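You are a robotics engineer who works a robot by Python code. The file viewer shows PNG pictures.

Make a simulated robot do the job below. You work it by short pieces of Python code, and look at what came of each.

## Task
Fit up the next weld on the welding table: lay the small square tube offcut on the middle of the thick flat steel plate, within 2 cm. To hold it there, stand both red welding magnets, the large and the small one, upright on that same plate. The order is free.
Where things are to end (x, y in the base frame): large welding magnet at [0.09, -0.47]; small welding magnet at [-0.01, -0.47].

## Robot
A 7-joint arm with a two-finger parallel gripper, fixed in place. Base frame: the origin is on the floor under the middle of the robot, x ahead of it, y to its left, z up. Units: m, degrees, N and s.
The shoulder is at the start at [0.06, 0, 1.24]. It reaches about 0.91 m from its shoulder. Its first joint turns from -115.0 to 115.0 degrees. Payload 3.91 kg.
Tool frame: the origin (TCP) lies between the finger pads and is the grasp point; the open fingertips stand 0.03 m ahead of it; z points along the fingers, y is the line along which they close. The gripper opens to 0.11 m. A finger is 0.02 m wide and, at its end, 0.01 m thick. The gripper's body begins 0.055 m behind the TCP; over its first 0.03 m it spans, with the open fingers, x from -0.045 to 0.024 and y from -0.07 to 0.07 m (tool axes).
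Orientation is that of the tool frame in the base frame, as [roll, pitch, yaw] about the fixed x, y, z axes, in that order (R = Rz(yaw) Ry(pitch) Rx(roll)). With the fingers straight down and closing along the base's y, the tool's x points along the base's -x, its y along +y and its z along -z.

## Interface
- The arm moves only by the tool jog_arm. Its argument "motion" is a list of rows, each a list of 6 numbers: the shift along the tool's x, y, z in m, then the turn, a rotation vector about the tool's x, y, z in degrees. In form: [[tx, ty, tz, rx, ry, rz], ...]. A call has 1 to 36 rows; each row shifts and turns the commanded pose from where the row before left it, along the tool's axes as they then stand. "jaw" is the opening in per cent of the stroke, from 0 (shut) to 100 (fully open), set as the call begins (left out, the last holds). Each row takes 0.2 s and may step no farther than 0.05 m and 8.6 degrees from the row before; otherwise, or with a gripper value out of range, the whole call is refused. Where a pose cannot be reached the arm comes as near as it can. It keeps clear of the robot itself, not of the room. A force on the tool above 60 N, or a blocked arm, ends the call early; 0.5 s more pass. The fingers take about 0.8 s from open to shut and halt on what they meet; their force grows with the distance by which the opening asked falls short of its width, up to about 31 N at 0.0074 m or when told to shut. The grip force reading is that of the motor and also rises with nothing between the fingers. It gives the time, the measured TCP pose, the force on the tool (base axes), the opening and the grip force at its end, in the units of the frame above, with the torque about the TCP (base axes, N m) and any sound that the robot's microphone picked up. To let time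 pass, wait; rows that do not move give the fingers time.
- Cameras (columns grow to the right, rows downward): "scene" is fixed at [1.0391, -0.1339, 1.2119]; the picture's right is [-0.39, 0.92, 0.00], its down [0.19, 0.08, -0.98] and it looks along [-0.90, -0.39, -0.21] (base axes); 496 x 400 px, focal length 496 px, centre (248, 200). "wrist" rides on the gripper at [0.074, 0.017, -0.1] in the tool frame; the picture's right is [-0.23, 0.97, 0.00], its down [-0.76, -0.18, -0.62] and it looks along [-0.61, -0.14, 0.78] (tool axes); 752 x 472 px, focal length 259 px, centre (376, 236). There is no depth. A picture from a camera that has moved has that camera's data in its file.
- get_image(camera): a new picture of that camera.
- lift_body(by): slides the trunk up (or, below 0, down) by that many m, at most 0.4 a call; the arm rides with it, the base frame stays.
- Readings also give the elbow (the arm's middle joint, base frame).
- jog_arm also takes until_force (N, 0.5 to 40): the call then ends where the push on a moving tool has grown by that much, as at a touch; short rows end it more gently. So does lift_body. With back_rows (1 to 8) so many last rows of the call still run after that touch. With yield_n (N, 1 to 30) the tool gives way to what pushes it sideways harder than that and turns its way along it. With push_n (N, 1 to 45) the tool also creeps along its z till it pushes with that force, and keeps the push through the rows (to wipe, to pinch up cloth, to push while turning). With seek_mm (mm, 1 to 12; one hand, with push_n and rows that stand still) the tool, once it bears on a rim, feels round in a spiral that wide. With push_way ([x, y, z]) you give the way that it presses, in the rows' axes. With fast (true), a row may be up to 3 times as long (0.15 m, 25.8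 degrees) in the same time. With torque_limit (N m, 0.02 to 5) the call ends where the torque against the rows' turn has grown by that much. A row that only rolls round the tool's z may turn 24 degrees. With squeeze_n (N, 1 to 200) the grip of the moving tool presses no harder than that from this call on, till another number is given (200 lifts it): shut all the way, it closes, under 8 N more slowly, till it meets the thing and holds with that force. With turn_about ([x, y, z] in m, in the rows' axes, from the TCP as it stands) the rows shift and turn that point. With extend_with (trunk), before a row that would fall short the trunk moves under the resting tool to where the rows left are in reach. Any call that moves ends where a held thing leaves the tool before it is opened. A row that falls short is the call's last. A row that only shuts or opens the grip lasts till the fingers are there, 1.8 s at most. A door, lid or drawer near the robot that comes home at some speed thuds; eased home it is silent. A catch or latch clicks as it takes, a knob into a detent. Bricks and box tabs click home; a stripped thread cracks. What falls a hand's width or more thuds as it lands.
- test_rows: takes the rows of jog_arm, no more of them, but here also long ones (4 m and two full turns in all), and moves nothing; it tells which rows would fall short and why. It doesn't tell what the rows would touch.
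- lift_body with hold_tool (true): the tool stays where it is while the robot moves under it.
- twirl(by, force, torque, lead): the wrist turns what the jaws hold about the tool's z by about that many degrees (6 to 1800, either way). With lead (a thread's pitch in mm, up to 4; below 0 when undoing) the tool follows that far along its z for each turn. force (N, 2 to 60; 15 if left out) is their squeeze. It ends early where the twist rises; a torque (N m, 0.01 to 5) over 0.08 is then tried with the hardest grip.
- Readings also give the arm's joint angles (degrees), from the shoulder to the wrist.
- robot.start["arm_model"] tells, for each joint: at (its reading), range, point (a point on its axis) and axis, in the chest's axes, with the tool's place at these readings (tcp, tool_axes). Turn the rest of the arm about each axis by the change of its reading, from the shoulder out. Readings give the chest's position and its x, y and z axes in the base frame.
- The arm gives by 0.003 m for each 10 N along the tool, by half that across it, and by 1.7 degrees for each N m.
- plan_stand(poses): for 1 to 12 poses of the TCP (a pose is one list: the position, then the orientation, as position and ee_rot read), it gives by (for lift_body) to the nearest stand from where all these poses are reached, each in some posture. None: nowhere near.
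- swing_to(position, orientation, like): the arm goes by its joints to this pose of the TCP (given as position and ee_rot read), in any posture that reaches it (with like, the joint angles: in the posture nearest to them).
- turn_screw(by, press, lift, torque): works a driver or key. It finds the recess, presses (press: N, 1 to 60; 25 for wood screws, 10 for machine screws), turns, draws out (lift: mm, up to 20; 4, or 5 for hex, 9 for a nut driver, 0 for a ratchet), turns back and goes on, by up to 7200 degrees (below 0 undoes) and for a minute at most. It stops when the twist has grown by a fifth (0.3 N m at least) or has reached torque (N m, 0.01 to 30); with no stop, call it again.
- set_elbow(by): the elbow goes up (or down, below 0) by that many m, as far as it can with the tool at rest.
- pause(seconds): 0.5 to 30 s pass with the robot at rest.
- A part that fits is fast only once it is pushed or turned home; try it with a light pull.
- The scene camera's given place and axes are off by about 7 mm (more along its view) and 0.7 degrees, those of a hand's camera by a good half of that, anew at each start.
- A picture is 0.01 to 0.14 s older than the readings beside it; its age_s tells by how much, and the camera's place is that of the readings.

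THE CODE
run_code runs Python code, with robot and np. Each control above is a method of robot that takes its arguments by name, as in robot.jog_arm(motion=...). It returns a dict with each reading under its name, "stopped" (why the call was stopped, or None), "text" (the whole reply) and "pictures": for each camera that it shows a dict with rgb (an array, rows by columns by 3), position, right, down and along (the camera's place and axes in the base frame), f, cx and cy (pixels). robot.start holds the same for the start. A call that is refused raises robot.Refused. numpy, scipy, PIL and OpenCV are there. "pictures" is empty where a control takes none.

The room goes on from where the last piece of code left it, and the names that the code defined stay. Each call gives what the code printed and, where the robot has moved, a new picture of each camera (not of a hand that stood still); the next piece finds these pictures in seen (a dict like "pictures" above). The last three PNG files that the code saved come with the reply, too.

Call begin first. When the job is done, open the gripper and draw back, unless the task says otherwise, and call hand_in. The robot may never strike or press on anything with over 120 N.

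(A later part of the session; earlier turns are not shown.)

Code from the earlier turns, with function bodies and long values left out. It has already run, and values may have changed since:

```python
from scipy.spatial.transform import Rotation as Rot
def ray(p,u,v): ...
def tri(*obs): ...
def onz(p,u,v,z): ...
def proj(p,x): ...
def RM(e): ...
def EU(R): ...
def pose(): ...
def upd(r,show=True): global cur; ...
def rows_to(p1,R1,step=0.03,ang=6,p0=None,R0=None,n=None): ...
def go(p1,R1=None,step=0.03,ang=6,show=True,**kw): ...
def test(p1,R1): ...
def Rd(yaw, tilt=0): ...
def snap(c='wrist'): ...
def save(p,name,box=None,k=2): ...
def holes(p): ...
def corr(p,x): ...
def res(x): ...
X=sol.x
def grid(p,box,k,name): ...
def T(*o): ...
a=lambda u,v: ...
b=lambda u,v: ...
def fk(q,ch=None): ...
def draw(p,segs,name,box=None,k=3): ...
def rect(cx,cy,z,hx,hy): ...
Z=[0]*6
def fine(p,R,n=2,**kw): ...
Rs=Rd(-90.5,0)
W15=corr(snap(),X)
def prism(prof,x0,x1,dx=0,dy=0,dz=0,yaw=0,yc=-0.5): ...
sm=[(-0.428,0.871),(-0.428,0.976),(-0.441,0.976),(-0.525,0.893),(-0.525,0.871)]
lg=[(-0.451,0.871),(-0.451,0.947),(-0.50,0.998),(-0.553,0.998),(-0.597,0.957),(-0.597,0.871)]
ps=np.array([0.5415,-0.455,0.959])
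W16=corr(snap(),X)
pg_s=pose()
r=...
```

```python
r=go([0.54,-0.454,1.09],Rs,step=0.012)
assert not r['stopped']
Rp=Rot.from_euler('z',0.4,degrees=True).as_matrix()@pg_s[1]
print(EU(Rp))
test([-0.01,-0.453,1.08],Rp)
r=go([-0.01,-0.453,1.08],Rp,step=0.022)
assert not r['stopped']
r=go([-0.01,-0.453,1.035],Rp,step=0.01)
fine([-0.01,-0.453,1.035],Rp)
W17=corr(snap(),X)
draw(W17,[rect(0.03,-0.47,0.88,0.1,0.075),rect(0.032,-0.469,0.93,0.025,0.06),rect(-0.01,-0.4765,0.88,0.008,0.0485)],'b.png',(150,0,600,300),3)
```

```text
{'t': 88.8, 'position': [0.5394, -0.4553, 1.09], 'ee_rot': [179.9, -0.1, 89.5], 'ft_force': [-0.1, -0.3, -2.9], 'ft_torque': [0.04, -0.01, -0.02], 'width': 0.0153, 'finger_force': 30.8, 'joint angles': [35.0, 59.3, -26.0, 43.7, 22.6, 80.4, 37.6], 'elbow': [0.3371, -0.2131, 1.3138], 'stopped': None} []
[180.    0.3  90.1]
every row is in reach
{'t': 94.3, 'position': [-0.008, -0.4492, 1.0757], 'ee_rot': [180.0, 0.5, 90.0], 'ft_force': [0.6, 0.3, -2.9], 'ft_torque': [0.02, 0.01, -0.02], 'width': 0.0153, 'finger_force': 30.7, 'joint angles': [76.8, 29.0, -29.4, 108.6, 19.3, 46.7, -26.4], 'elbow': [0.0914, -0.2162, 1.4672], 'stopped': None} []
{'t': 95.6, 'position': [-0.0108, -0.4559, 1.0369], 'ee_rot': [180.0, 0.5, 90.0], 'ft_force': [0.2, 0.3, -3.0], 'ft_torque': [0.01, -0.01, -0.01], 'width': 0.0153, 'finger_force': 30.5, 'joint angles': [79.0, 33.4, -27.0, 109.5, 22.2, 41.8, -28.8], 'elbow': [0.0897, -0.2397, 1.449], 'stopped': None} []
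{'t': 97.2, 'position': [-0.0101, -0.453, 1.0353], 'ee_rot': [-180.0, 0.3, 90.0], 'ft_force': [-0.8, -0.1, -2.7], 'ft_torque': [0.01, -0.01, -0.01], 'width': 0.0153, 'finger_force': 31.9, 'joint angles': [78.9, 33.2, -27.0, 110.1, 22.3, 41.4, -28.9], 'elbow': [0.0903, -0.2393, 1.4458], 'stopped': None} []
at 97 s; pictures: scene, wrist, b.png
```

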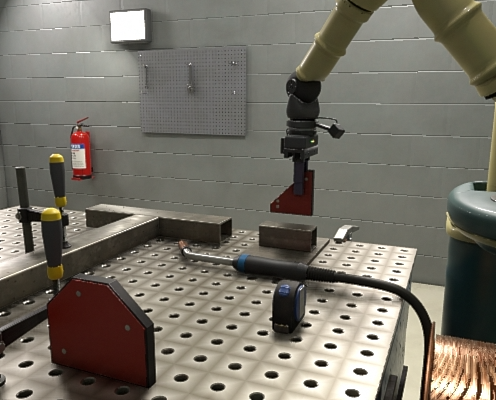

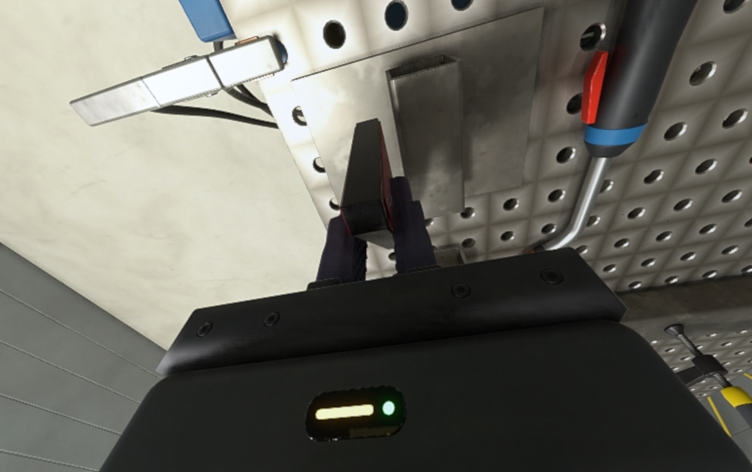

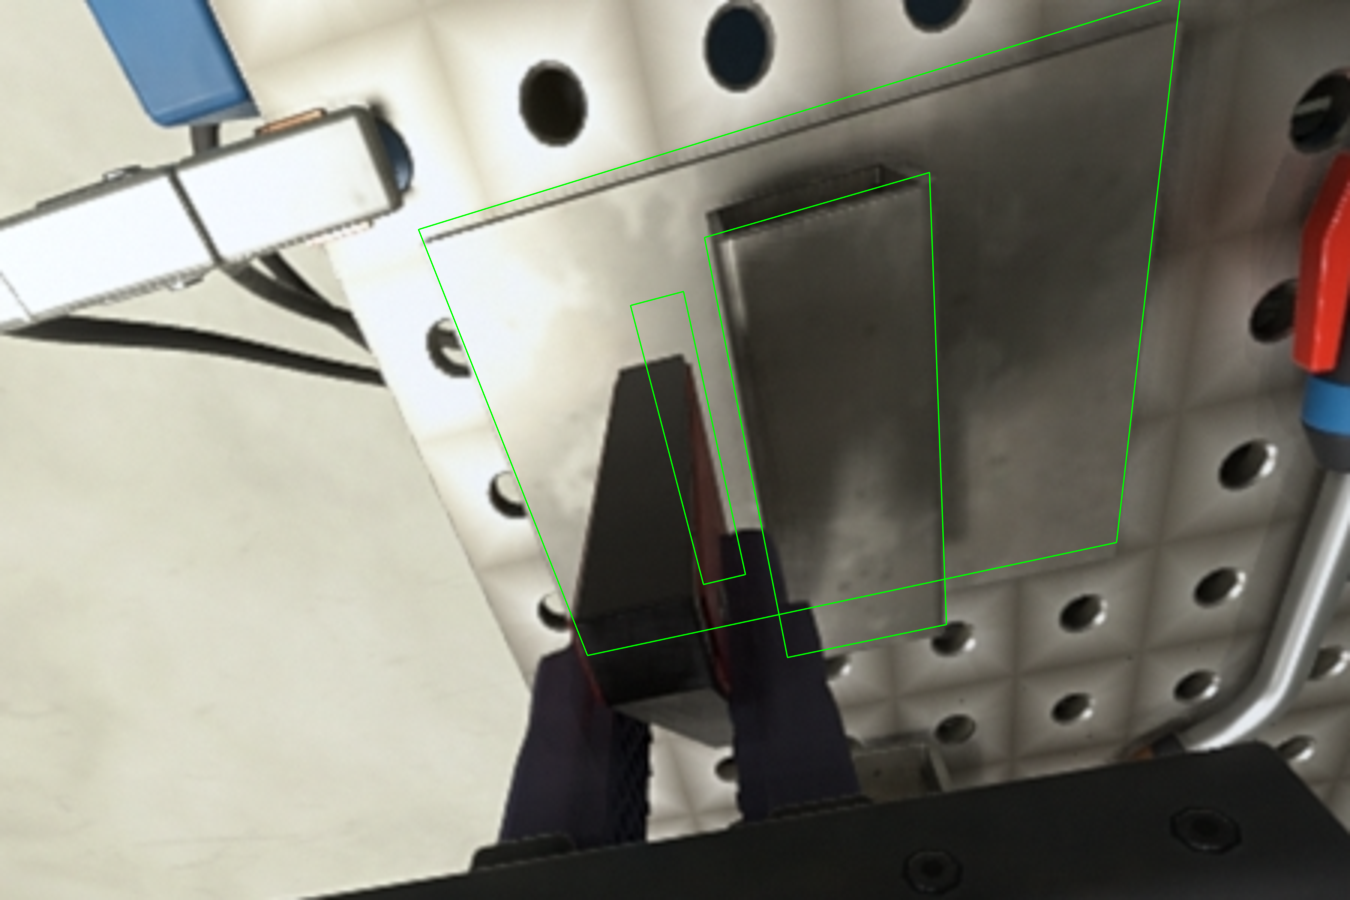

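```python
r=go([-0.01,-0.453,0.983],Rp,step=0.006,until_force=5)
assert not r['stopped']
fine([-0.01,-0.453,0.983],Rp)
r=upd(robot.jog_arm(motion=[[0,0,0.0015,0,0,0]]*14,until_force=5))
r=upd(robot.pause(seconds=0.8))
save(snap('scene'),'a.png',(220,150,380,290),6)
```

```text
{'t': 99.8, 'position': [-0.011, -0.4519, 0.9845], 'ee_rot': [-180.0, 0.3, 90.0], 'ft_force': [-0.5, -0.1, -3.1], 'ft_torque': [0.03, -0.01, -0.01], 'width': 0.0153, 'finger_force': 30.2, 'joint angles': [81.1, 38.7, -24.5, 111.8, 27.2, 34.8, -33.4], 'elbow': [0.0861, -0.2706, 1.4253], 'stopped': None} []
{'t': 101.1, 'position': [-0.0098, -0.4531, 0.9826], 'ee_rot': [-179.9, 0.2, 90.0], 'ft_force': [-0.6, 0.7, -3.2], 'ft_torque': [0.01, 0.04, 0.02], 'width': 0.0153, 'finger_force': 30.8, 'joint angles': [80.9, 39.1, -24.4, 111.5, 27.3, 34.8, -33.2], 'elbow': [0.0883, -0.2694, 1.4218], 'stopped': None} []
{'t': 103.4, 'position': [-0.0097, -0.4553, 0.9709], 'ee_rot': [-179.9, 0.2, 90.0], 'ft_force': [0.0, 0.5, -3.1], 'ft_torque': [0.06, 0.02, 0.0], 'width': 0.0153, 'finger_force': 31.5, 'joint angles': [81.5, 40.5, -23.4, 111.5, 28.1, 33.4, -33.7], 'elbow': [0.0859, -0.2778, 1.4165], 'stopped': "stopped in row 9: the force on the tool changed by as much as was asked; the commanded pose now lies on the row's line, as far along as the tool got"} []
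{'t': 104.2, 'position': [-0.0097, -0.4553, 0.9709], 'ee_rot': [-179.9, 0.2, 90.0], 'ft_force': [-0.1, 0.2, -3.1], 'ft_torque': [0.05, 0.02, -0.02], 'width': 0.0153, 'finger_force': 30.5, 'joint angles': [81.5, 40.5, -23.4, 111.5, 28.1, 33.4, -33.7], 'elbow': [0.0859, -0.2778, 1.4165], 'stopped': None} []
at 104 s; pictures: scene, wrist, a.png
```

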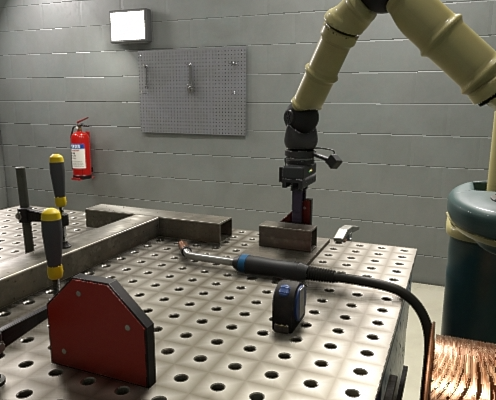

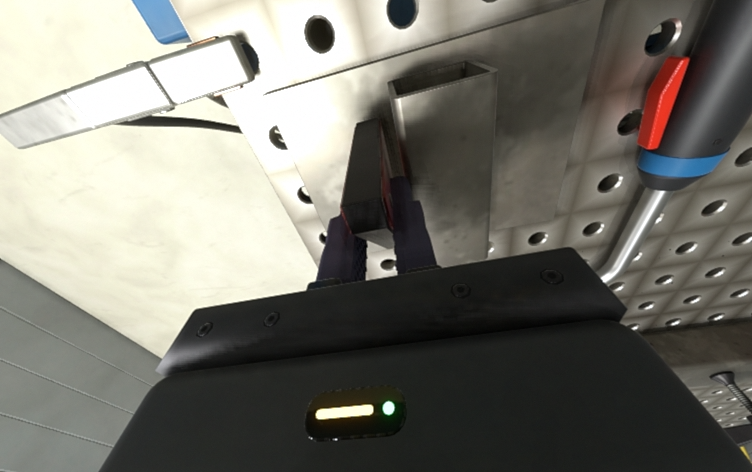

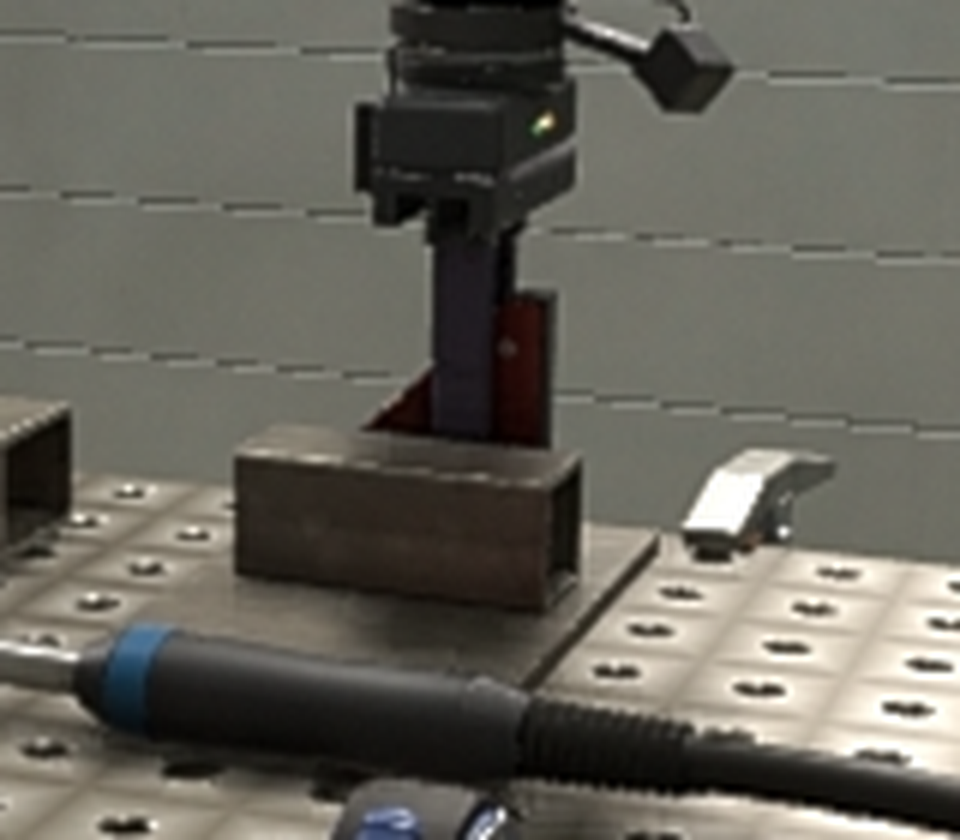

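```python
for i in range(5):
    r=upd(robot.jog_arm(motion=[[0,0,0.001,0,0,0]]+[Z]*4))
    if r['stopped'] or r['ft_force'][2]>2: break
```

```text
{'t': 105.2, 'position': [-0.0081, -0.4548, 0.9704], 'ee_rot': [-179.9, 0.2, 90.0], 'ft_force': [0.6, 0.2, -2.0], 'ft_torque': [0.01, 0.0, -0.01], 'width': 0.0153, 'finger_force': 30.9, 'joint angles': [81.5, 40.4, -23.3, 111.7, 28.1, 33.2, -33.7], 'elbow': [0.0852, -0.276, 1.4161], 'stopped': None} []
{'t': 106.3, 'position': [-0.0086, -0.4548, 0.9697], 'ee_rot': [-179.9, 0.3, 90.0], 'ft_force': [0.3, 0.5, -0.6], 'ft_torque': [0.0, -0.04, 0.0], 'width': 0.0153, 'finger_force': 31.0, 'joint angles': [81.7, 40.5, -23.3, 111.6, 28.2, 33.2, -33.8], 'elbow': [0.0863, -0.2787, 1.4159], 'stopped': None} []
{'t': 107.4, 'position': [-0.0086, -0.4548, 0.9697], 'ee_rot': [-179.9, 0.3, 90.0], 'ft_force': [0.0, 0.3, 0.0], 'ft_torque': [-0.15, 0.0, 0.0], 'width': 0.0153, 'finger_force': 31.1, 'joint angles': [81.6, 40.5, -23.3, 111.6, 28.2, 33.2, -33.8], 'elbow': [0.0863, -0.2787, 1.4159], 'stopped': None} []
{'t': 108.5, 'position': [-0.0086, -0.4548, 0.9697], 'ee_rot': [-179.9, 0.3, 90.0], 'ft_force': [-0.4, -1.0, 4.0], 'ft_torque': [-0.06, 0.03, 0.04], 'width': 0.0153, 'finger_force': 31.2, 'joint angles': [81.6, 40.6, -23.3, 111.5, 28.2, 33.2, -33.8], 'elbow': [0.087, -0.2779, 1.4132], 'stopped': None} []
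at 109 s; pictures: scene, wrist
```

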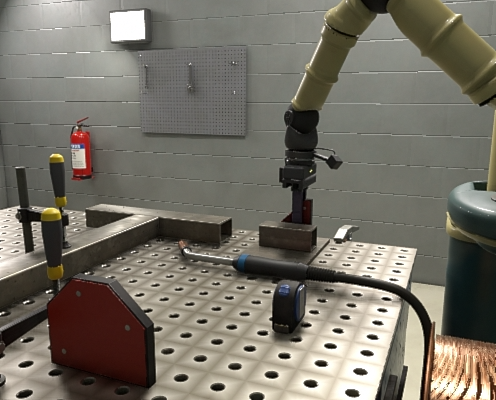

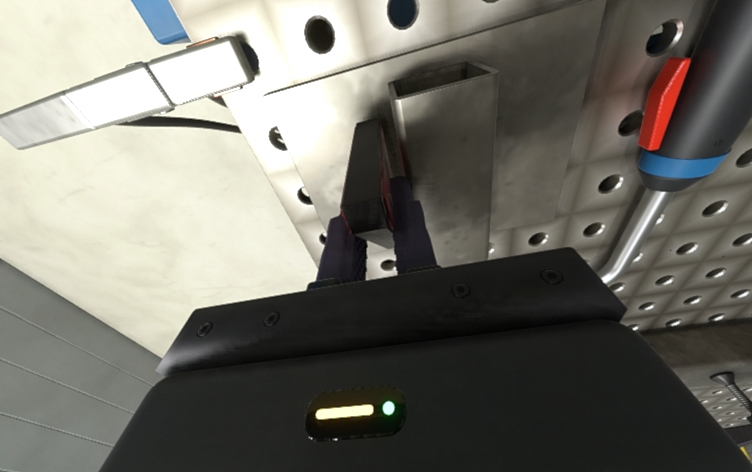

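```python
r=upd(robot.jog_arm(motion=[Z]*5,jaw=36))
p0,R0=pose()
r=go([p0[0],p0[1],1.05],R0,step=0.01)
r=go([0.03,-0.46,1.10],Rd(-90,5),step=0.02)
r=upd(robot.pause(seconds=0.6))
W18=corr(snap(),X)
draw(W18,[rect(0.032,-0.469,0.93,0.025,0.06)]+prism(sm,-0.0165,-0.001,dy=-0.002,dz=0.01),'b.png',(150,0,600,300),3)
Rl=Rd(-91,-45)
def chain(ws):
    p0,R0=pose();rows=[]
    for p,R in ws:
        rows+=rows_to(p,R,p0=p0,R0=R0,n=4);p0,R0=np.array(p,float),R
    return rows
print(robot.test_rows(motion=chain([([0.45,-0.45,1.12],Rd(-90,-10)),([0.6015,-0.44,1.06],Rl),([0.6015,-0.522,0.957],Rl),([0.6015,-0.50,1.10],Rl),([0.09,-0.467,1.10],Rl),([0.09,-0.467,0.966],Rl),([0.09,-0.40,1.035],Rl)]))['text'])
```

```text
{'t': 110.3, 'position': [-0.0085, -0.4549, 0.9697], 'ee_rot': [-179.9, 0.3, 90.0], 'ft_force': [0.0, -0.2, 1.1], 'ft_torque': [-0.01, -0.02, 0.04], 'width': 0.0393, 'finger_force': 0.0, 'joint angles': [81.6, 40.5, -23.3, 111.6, 28.2, 33.2, -33.8], 'elbow': [0.0869, -0.2764, 1.4169], 'stopped': None} []
{'t': 112.4, 'position': [-0.0099, -0.4516, 1.0457], 'ee_rot': [-179.9, 0.3, 89.9], 'ft_force': [0.4, -0.9, -0.6], 'ft_torque': [0.01, 0.01, 0.0], 'width': 0.0394, 'finger_force': 0.0, 'joint angles': [77.5, 32.6, -28.7, 109.4, 22.3, 43.2, -28.8], 'elbow': [0.0924, -0.2345, 1.4542], 'stopped': None} []
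{'t': 113.6, 'position': [0.0316, -0.4624, 1.101], 'ee_rot': [179.9, -4.5, 90.0], 'ft_force': [0.2, -0.2, -0.1], 'ft_torque': [-0.05, 0.03, 0.04], 'width': 0.0394, 'finger_force': 0.1, 'joint angles': [71.1, 30.6, -31.3, 101.1, 17.5, 58.0, -19.4], 'elbow': [0.1145, -0.2196, 1.4637], 'stopped': None} []
{'t': 114.2, 'position': [0.0312, -0.4626, 1.1005], 'ee_rot': [179.9, -4.6, 90.0], 'ft_force': [0.4, -0.6, -0.9], 'ft_torque': [0.01, -0.01, -0.03], 'width': 0.0394, 'finger_force': 0.0, 'joint angles': [71.2, 30.6, -31.2, 101.2, 17.6, 57.9, -19.6], 'elbow': [0.1149, -0.2203, 1.462], 'stopped': None} []
would fall short: row 27, 28 (row 27: joint 4 at its end (1 is at the shoulder); short by 0.014 m and 0.0 degrees; the last pose is in reach with the trunk moved by -0.1 m; with extend_with the robot looks for a place from which the rows are in reach)
at 114 s; pictures: scene, wrist, b.png
```

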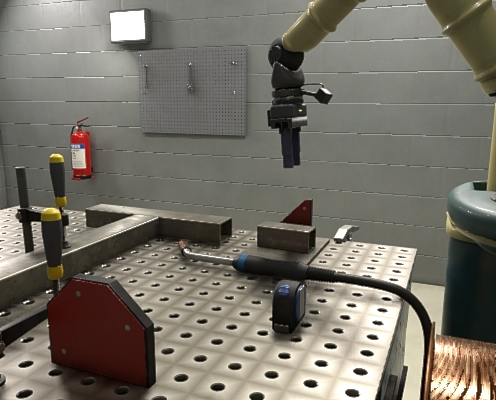

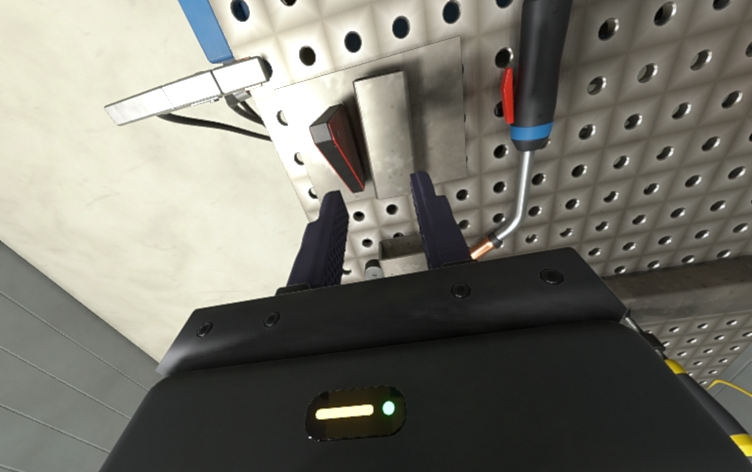

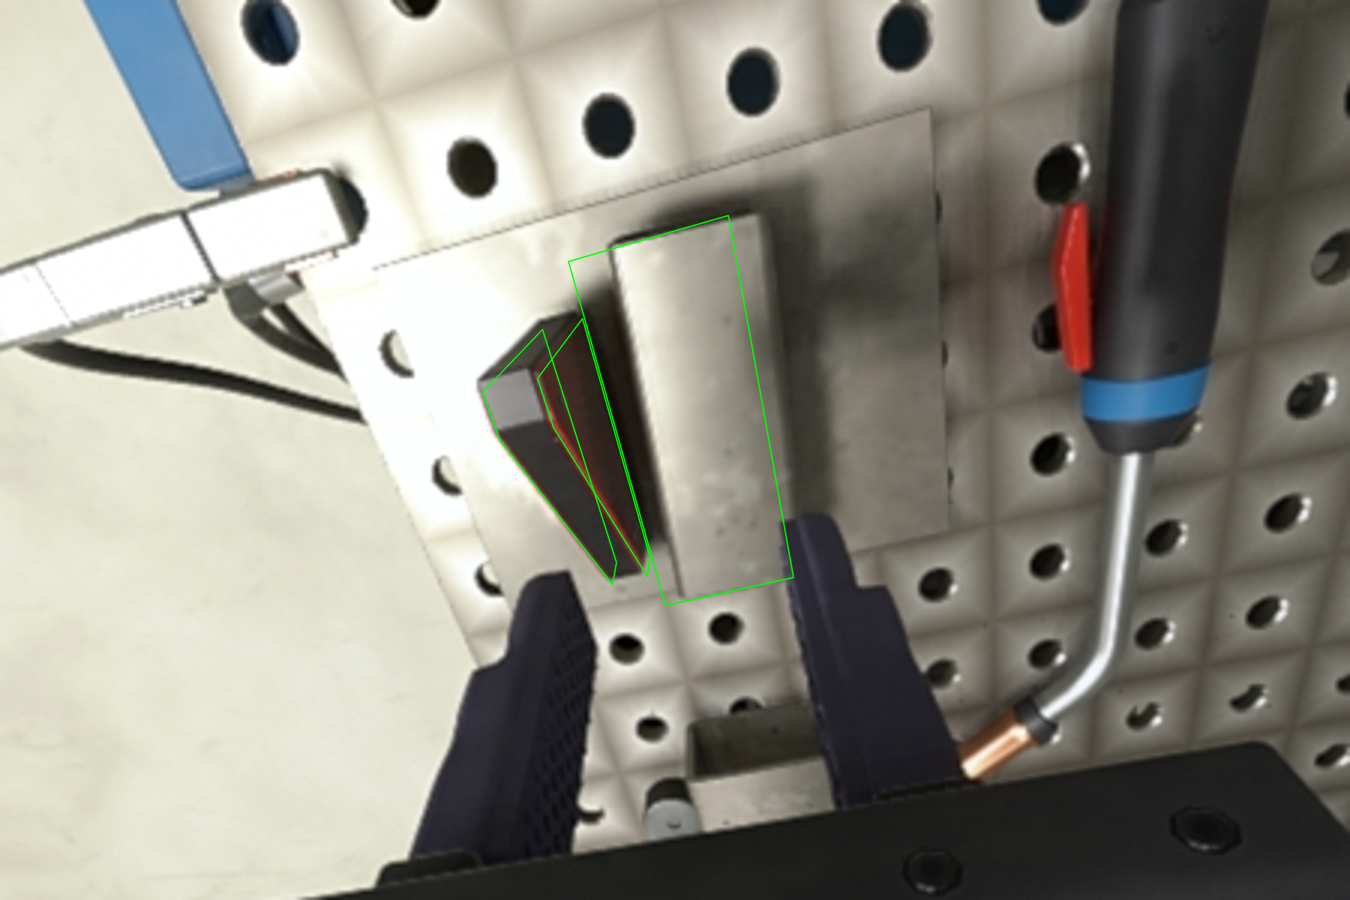

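```python
f=lambda u,v,z:onz(W18,150+u/3,v/3,z)
print('tube',f(610,245,0.929),f(760,210,0.929),f(682,597,0.929))
print('plate',f(930,108,0.88),f(950,528,0.88),f(372,268,0.88))
Rn=Rd(-180,0)
test([0.095,-0.47,1.08],Rn)
r=go([0.095,-0.47,1.08],Rn,step=0.02,ang=7,jaw=55)
r=go([0.095,-0.47,1.0],Rn,step=0.012,until_force=6)
fine([0.095,-0.47,1.0],Rn)
W19=corr(snap(),X);save(W19,'a.png',(150,0,600,300),3)
```

```text
tube [ 0.0208 -0.4081  0.929 ] [ 0.0666 -0.4102  0.929 ] [ 0.014  -0.5278  0.929 ]
plate [ 0.1296 -0.3981  0.88  ] [ 0.1286 -0.5465  0.88  ] [-0.0702 -0.396   0.88  ]
every row is in reach
{'t': 117.2, 'position': [0.0953, -0.4702, 1.08], 'ee_rot': [-179.5, -0.2, 0.1], 'ft_force': [-0.2, 0.7, -0.8], 'ft_torque': [0.01, 0.0, -0.01], 'width': 0.0603, 'finger_force': 0.1, 'joint angles': [50.5, 38.1, -51.8, 104.0, 35.8, 56.4, 62.3], 'elbow': [0.2017, -0.217, 1.4337], 'stopped': None} []
{'t': 120.9, 'position': [0.094, -0.4687, 1.001], 'ee_rot': [-180.0, 0.0, -0.1], 'ft_force': [0.5, 0.4, 0.9], 'ft_torque': [-0.03, 0.01, 0.04], 'width': 0.0603, 'finger_force': 0.1, 'joint angles': [54.6, 44.4, -45.1, 108.3, 43.5, 46.2, 56.6], 'elbow': [0.2082, -0.254, 1.4027], 'stopped': None} []
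{'t': 122.2, 'position': [0.094, -0.4709, 0.9985], 'ee_rot': [-180.0, 0.0, -0.1], 'ft_force': [-0.8, -0.4, -0.1], 'ft_torque': [-0.03, 0.02, 0.03], 'width': 0.0603, 'finger_force': 0.1, 'joint angles': [54.8, 44.8, -44.8, 108.0, 43.7, 46.1, 56.5], 'elbow': [0.2076, -0.2552, 1.3992], 'stopped': None} []
at 122 s; pictures: scene, wrist, a.png
```

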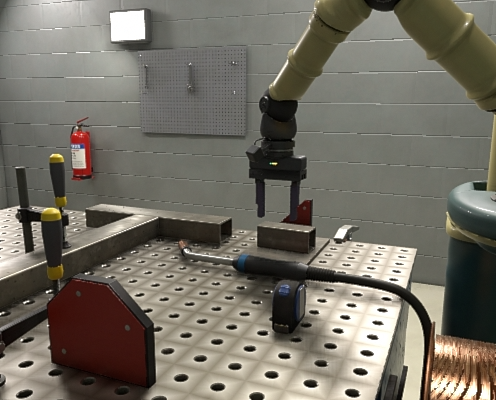

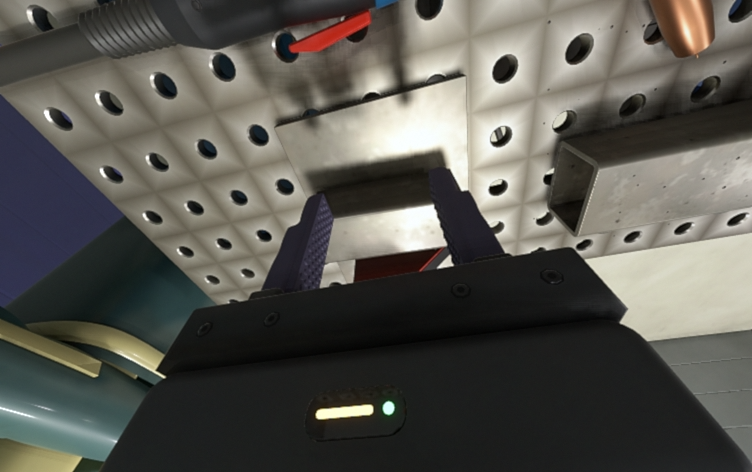

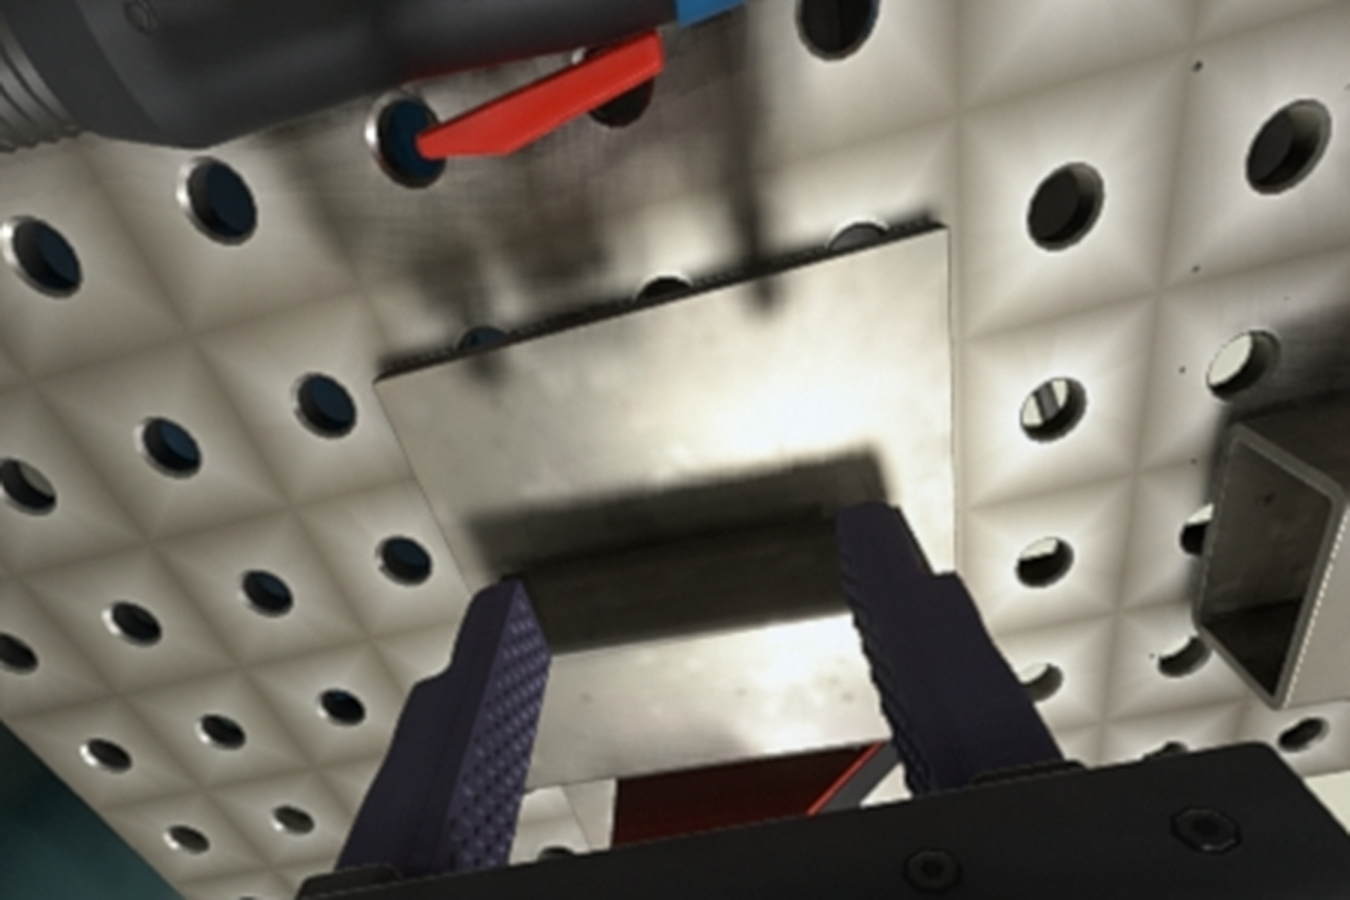

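```python
r=go([0.093,-0.469,0.93],Rn,step=0.008,until_force=5)
assert not r['stopped']
fine([0.09,-0.469,0.93],Rn)
r=go([0.068,-0.469,0.93],Rn,step=0.002,until_force=12)
r=upd(robot.pause(seconds=0.6))
p0,_=pose()
r=go([0.09,p0[1],p0[2]],Rn,step=0.005)
r=go([0.095,-0.47,1.09],Rn,step=0.015)
r=go([0.04,-0.46,1.11],Rd(-90,5),step=0.02,ang=7,jaw=70)
r=upd(robot.pause(seconds=0.6))
W20=corr(snap(),X)
draw(W20,[rect(0.032,-0.469,0.93,0.025,0.06)]+prism(sm,-0.0165,-0.001,dy=-0.002,dz=0.01),'b.png',(150,0,600,300),3)
```

```text
{'t': 125.4, 'position': [0.0934, -0.4715, 0.9317], 'ee_rot': [-179.8, 0.0, 0.1], 'ft_force': [0.7, 0.3, 0.9], 'ft_torque': [0.0, 0.01, -0.01], 'width': 0.0603, 'finger_force': 0.1, 'joint angles': [58.5, 51.3, -39.1, 109.1, 51.4, 39.1, 50.1], 'elbow': [0.2066, -0.2831, 1.364], 'stopped': None} []
{'t': 126.9, 'position': [0.0897, -0.4681, 0.9302], 'ee_rot': [179.4, 0.2, -0.1], 'ft_force': [0.8, -0.2, -0.9], 'ft_torque': [-0.01, 0.03, 0.01], 'width': 0.0603, 'finger_force': 0.0, 'joint angles': [58.9, 51.0, -38.7, 110.1, 52.2, 37.6, 49.2], 'elbow': [0.203, -0.2883, 1.3651], 'stopped': None} []
{'t': 129.5, 'position': [0.0677, -0.4694, 0.9301], 'ee_rot': [179.8, 0.0, -0.2], 'ft_force': [1.2, 0.2, 0.0], 'ft_torque': [-0.02, 0.01, -0.02], 'width': 0.0603, 'finger_force': 0.0, 'joint angles': [61.8, 51.1, -38.7, 109.6, 51.7, 38.4, 47.0], 'elbow': [0.19, -0.2915, 1.3629], 'stopped': None} []
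{'t': 130.1, 'position': [0.0677, -0.4694, 0.93], 'ee_rot': [179.8, 0.0, -0.2], 'ft_force': [1.4, 0.1, 0.3], 'ft_torque': [0.01, -0.01, -0.05], 'width': 0.0603, 'finger_force': 0.0, 'joint angles': [61.8, 51.1, -38.7, 109.6, 51.6, 38.4, 47.0], 'elbow': [0.19, -0.2915, 1.3629], 'stopped': None} []
{'t': 131.5, 'position': [0.0917, -0.4704, 0.9306], 'ee_rot': [-179.7, 0.2, 0.2], 'ft_force': [0.7, -0.9, 0.3], 'ft_torque': [0.01, 0.02, 0.03], 'width': 0.0603, 'finger_force': 0.0, 'joint angles': [58.7, 51.5, -39.2, 108.8, 50.8, 39.3, 50.4], 'elbow': [0.2063, -0.29, 1.3625], 'stopped': None} []
{'t': 134.2, 'position': [0.0943, -0.4679, 1.0905], 'ee_rot': [179.8, -0.3, -0.2], 'ft_force': [0.4, -0.3, 0.5], 'ft_torque': [0.02, -0.02, 0.02], 'width': 0.0603, 'finger_force': 0.0, 'joint angles': [49.8, 37.0, -52.7, 104.1, 35.3, 56.8, 62.7], 'elbow': [0.1998, -0.2152, 1.439], 'stopped': None} []
{'t': 137.2, 'position': [0.0386, -0.4601, 1.109], 'ee_rot': [-180.0, -5.2, 90.2], 'ft_force': [-0.2, 0.3, -0.8], 'ft_torque': [0.0, 0.04, 0.02], 'width': 0.0775, 'finger_force': 0.1, 'joint angles': [70.4, 29.9, -31.0, 100.5, 16.4, 59.7, -17.9], 'elbow': [0.1178, -0.2146, 1.4652], 'stopped': None} []
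{'t': 137.8, 'position': [0.0384, -0.4606, 1.1085], 'ee_rot': [-179.9, -5.2, 90.0], 'ft_force': [1.1, 0.1, 0.6], 'ft_torque': [-0.03, 0.01, 0.02], 'width': 0.0775, 'finger_force': 0.1, 'joint angles': [70.4, 29.9, -31.1, 100.4, 16.4, 59.7, -17.9], 'elbow': [0.1178, -0.2146, 1.4652], 'stopped': None} []
at 138 s; pictures: scene, wrist, b.png
```

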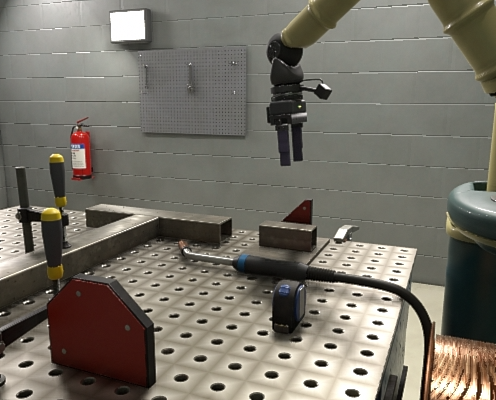

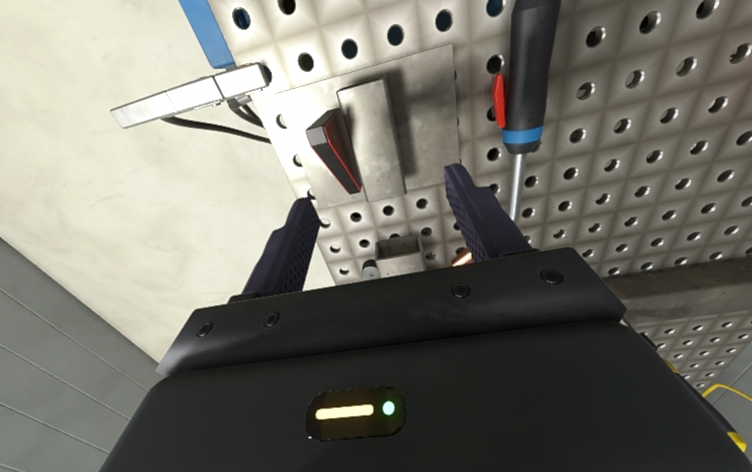

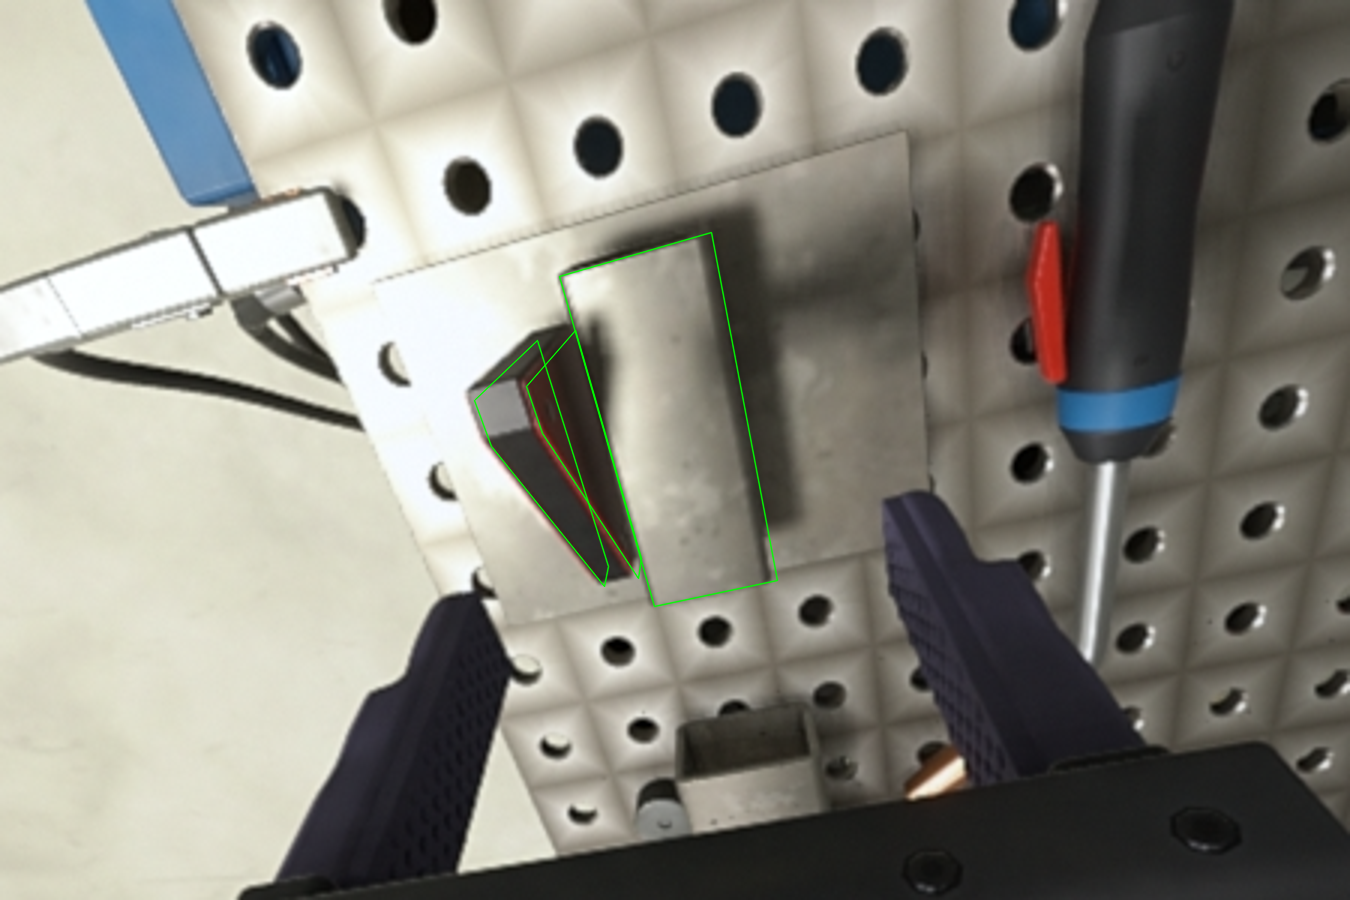

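```python
Rl=Rd(-91,-45)
pl=np.array([0.6015,-0.520,0.963]);zl=Rl[:,2]
r=go([0.45,-0.45,1.12],Rd(-90,-15),step=0.025,jaw=45)
assert not r['stopped']
r=go([0.6015,-0.435,1.075],Rl,step=0.02,ang=4)
assert not r['stopped']
r=go(pl-0.095*zl,Rl,step=0.01,until_force=6)
fine(pl-0.095*zl,Rl)
W21=corr(snap(),X)
draw(W21,prism(lg,0.5935,0.6095,yaw=-1.1,yc=-0.525),'a.png',(200,0,600,320))
```

```text
{'t': 141.6, 'position': [0.4512, -0.4472, 1.1224], 'ee_rot': [179.9, 15.1, 89.8], 'ft_force': [-0.5, -0.7, 0.1], 'ft_torque': [0.0, -0.01, 0.01], 'width': 0.0497, 'finger_force': 0.0, 'joint angles': [26.4, 40.0, -31.9, 81.3, 13.1, 51.8, 33.2], 'elbow': [0.2965, -0.1407, 1.4169], 'stopped': None} []
{'t': 143.7, 'position': [0.5996, -0.4344, 1.0739], 'ee_rot': [179.7, 44.9, 89.2], 'ft_force': [-0.2, 0.2, 0.0], 'ft_torque': [0.01, 0.0, -0.01], 'width': 0.0497, 'finger_force': 0.0, 'joint angles': [4.7, 61.3, -50.4, 69.9, 4.7, 37.3, 62.0], 'elbow': [0.4096, -0.057, 1.3084], 'stopped': None} []
{'t': 146.2, 'position': [0.6043, -0.4549, 1.0299], 'ee_rot': [-179.6, 45.2, 89.0], 'ft_force': [-1.2, -0.1, -0.4], 'ft_torque': [0.0, 0.01, 0.0], 'width': 0.0497, 'finger_force': 0.2, 'joint angles': [7.9, 67.0, -49.3, 65.8, 5.7, 36.1, 63.4], 'elbow': [0.4189, -0.0771, 1.2718], 'stopped': None} []
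{'t': 147.6, 'position': [0.6031, -0.4512, 1.0299], 'ee_rot': [179.7, 44.9, 88.7], 'ft_force': [0.2, 0.2, -0.1], 'ft_torque': [0.0, 0.04, -0.03], 'width': 0.0497, 'finger_force': 0.0, 'joint angles': [7.4, 66.4, -49.2, 67.1, 5.8, 35.2, 63.4], 'elbow': [0.4215, -0.0759, 1.2756], 'stopped': None} []
at 148 s; pictures: scene, wrist, a.png
```

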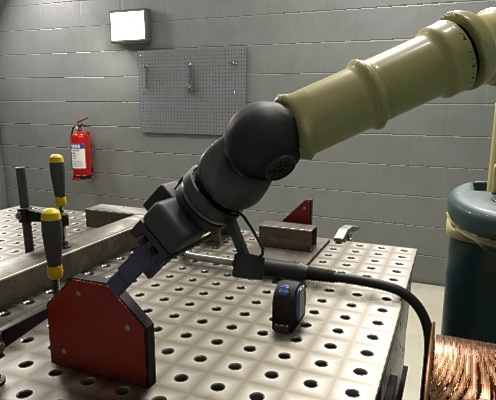

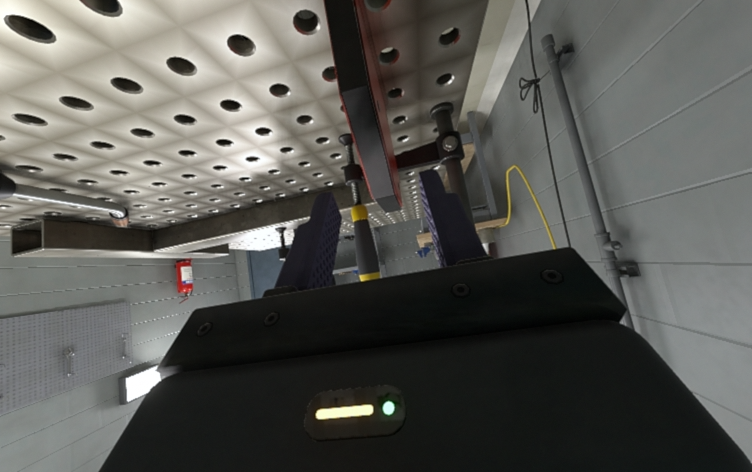

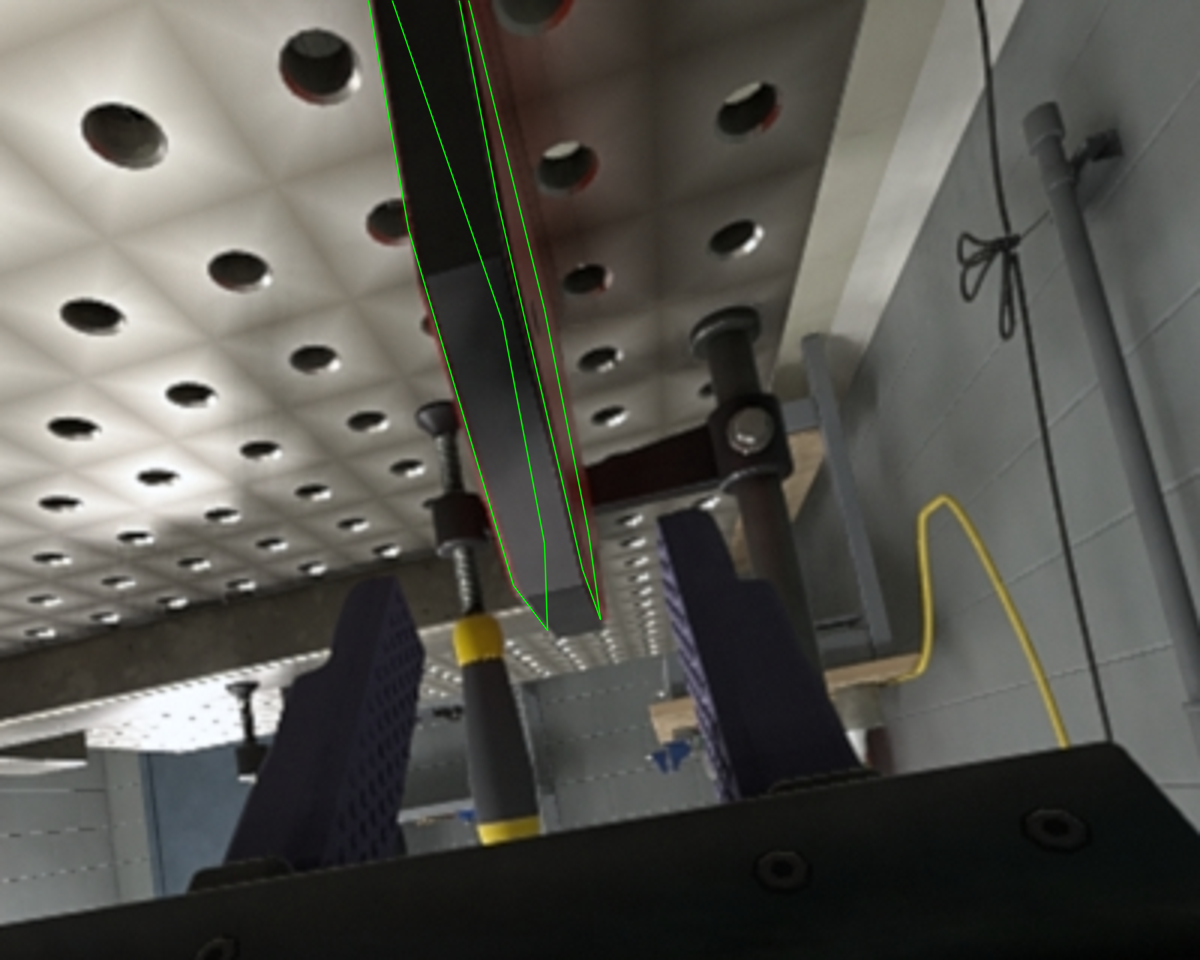

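```python
pl=np.array([0.602,-0.520,0.964])
r=go(pl,Rl,step=0.008,until_force=5)
if not r['stopped']: fine(pl,Rl)
W22=corr(snap(),X)
draw(W22,prism(lg,0.594,0.610,yaw=-1.1,yc=-0.525,dz=0.004),'a.png',(200,0,600,320))
```

```text
{'t': 151.8, 'position': [0.6008, -0.5198, 0.966], 'ee_rot': [-179.5, 45.0, 89.2], 'ft_force': [-0.6, 0.2, 0.1], 'ft_torque': [0.0, 0.01, -0.01], 'width': 0.0497, 'finger_force': 0.0, 'joint angles': [17.7, 76.4, -46.9, 52.8, 6.9, 35.8, 63.1], 'elbow': [0.4204, -0.1445, 1.2102], 'stopped': None} []
{'t': 153.2, 'position': [0.6041, -0.5194, 0.9635], 'ee_rot': [179.8, 44.8, 89.3], 'ft_force': [0.5, 0.4, -0.2], 'ft_torque': [0.01, -0.03, 0.0], 'width': 0.0497, 'finger_force': 0.1, 'joint angles': [17.9, 76.5, -46.4, 52.7, 7.1, 35.3, 62.7], 'elbow': [0.4164, -0.1437, 1.2074], 'stopped': None} []
at 153 s; pictures: scene, wrist, a.png
```

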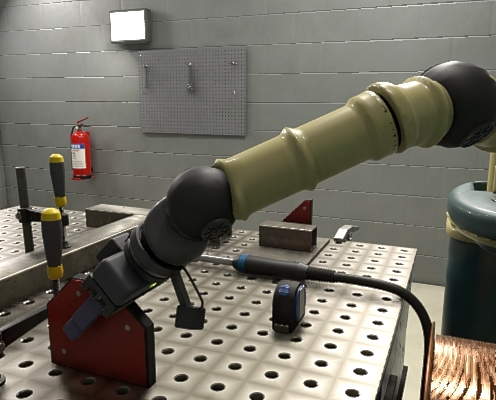

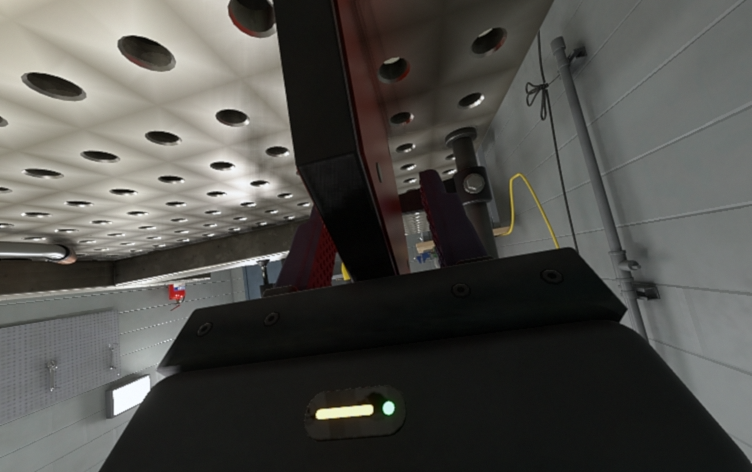

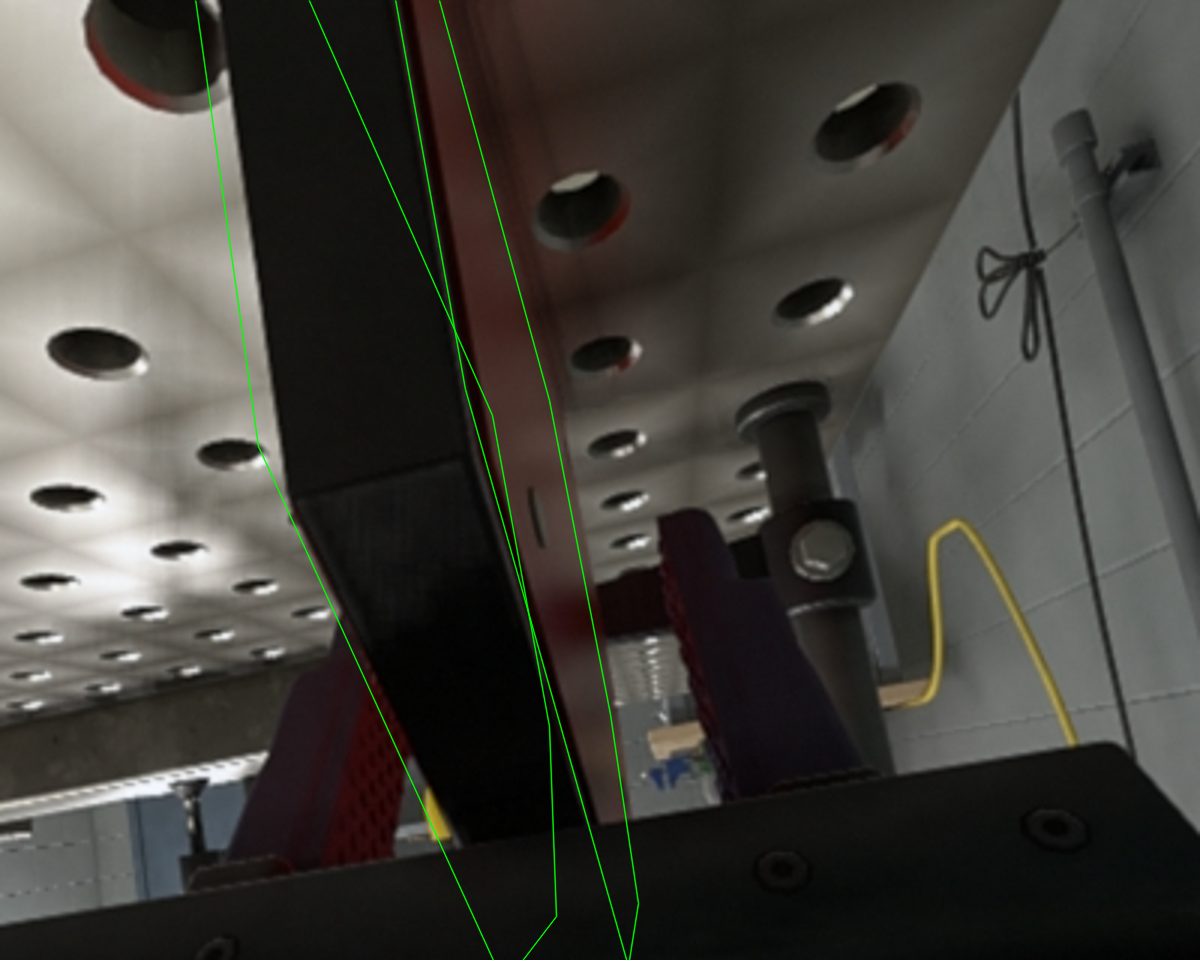

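```python
def step(d,rv=(0,0,0),n=1,hold=3,**kw):
    p0,R0=pose()
    row=list(map(float,R0.T@np.array(d)/n))+list(map(float,R0.T@np.array(rv,float)/n))
    return upd(robot.jog_arm(motion=[row]*n+[Z]*hold,**kw))
r=step([-0.001,0,0],jaw=24)
r=upd(robot.jog_arm(motion=[Z]*6,jaw=0))
pg_l=pose();Wg=snap()
for i in range(7):
    r=step([0,0,0.003],n=2)
    if r['stopped'] or r['position'][2]>pg_l[0][2]+0.004 or r['ft_force'][2]<-32: break
```

```text
{'t': 154.4, 'position': [0.601, -0.5192, 0.9634], 'ee_rot': [179.9, 44.8, 89.3], 'ft_force': [0.0, 0.5, 1.0], 'ft_torque': [-0.01, -0.01, -0.05], 'width': 0.0263, 'finger_force': 0.1, 'joint angles': [17.9, 76.4, -46.4, 52.9, 7.1, 35.1, 62.7], 'elbow': [0.4164, -0.1437, 1.2074], 'stopped': None} []
{'t': 156.0, 'position': [0.6037, -0.52, 0.9633], 'ee_rot': [179.9, 45.1, 89.9], 'ft_force': [2.5, 0.1, 0.2], 'ft_torque': [-0.77, -0.13, 0.26], 'width': 0.0156, 'finger_force': 31.0, 'joint angles': [17.9, 76.3, -46.2, 53.0, 7.0, 34.7, 62.3], 'elbow': [0.4158, -0.1437, 1.208], 'stopped': None} []
{'t': 157.1, 'position': [0.6037, -0.52, 0.9633], 'ee_rot': [180.0, 44.8, 89.9], 'ft_force': [3.6, 1.1, -5.3], 'ft_torque': [0.65, 0.03, 0.57], 'width': 0.0156, 'finger_force': 30.8, 'joint angles': [17.9, 76.2, -46.2, 53.3, 7.0, 34.5, 62.2], 'elbow': [0.4166, -0.142, 1.2139], 'stopped': None} []
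{'t': 158.2, 'position': [0.6037, -0.52, 0.9634], 'ee_rot': [180.0, 44.7, 89.9], 'ft_force': [3.8, 2.5, -11.8], 'ft_torque': [-0.71, -0.07, 0.12], 'width': 0.0156, 'finger_force': 31.2, 'joint angles': [17.9, 76.1, -46.1, 53.4, 7.0, 34.5, 62.1], 'elbow': [0.4162, -0.1419, 1.2114], 'stopped': None} []
{'t': 159.3, 'position': [0.6037, -0.52, 0.9634], 'ee_rot': [180.0, 44.6, 90.0], 'ft_force': [3.7, 2.7, -14.4], 'ft_torque': [0.54, 0.09, 0.35], 'width': 0.0156, 'finger_force': 31.4, 'joint angles': [17.9, 76.0, -46.0, 53.6, 7.1, 34.5, 62.0], 'elbow': [0.4133, -0.1424, 1.2129], 'stopped': None} []
{'t': 160.4, 'position': [0.6037, -0.52, 0.9635], 'ee_rot': [-179.9, 44.5, 90.0], 'ft_force': [3.7, 0.8, -22.9], 'ft_torque': [-0.37, -0.2, 0.31], 'width': 0.0156, 'finger_force': 30.8, 'joint angles': [17.8, 75.7, -46.0, 53.9, 7.1, 34.4, 61.9], 'elbow': [0.4153, -0.1414, 1.2156], 'stopped': None} []
{'t': 161.5, 'position': [0.6037, -0.52, 0.9636], 'ee_rot': [-179.9, 44.5, 90.0], 'ft_force': [4.8, -1.2, -26.7], 'ft_torque': [-0.31, -0.26, 0.44], 'width': 0.0156, 'finger_force': 31.3, 'joint angles': [17.7, 75.6, -45.9, 54.2, 7.1, 34.2, 61.8], 'elbow': [0.414, -0.1418, 1.2142], 'stopped': None} []
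{'t': 163.3, 'position': [0.6008, -0.521, 0.9838], 'ee_rot': [179.9, 44.8, 89.3], 'ft_force': [0.4, 0.7, -5.6], 'ft_torque': [0.03, -0.05, -0.01], 'width': 0.0156, 'finger_force': 31.1, 'joint angles': [17.8, 74.3, -46.3, 53.5, 6.8, 36.2, 61.5], 'elbow': [0.4148, -0.1418, 1.226], 'stopped': None} []
at 163 s; pictures: scene, wrist
```

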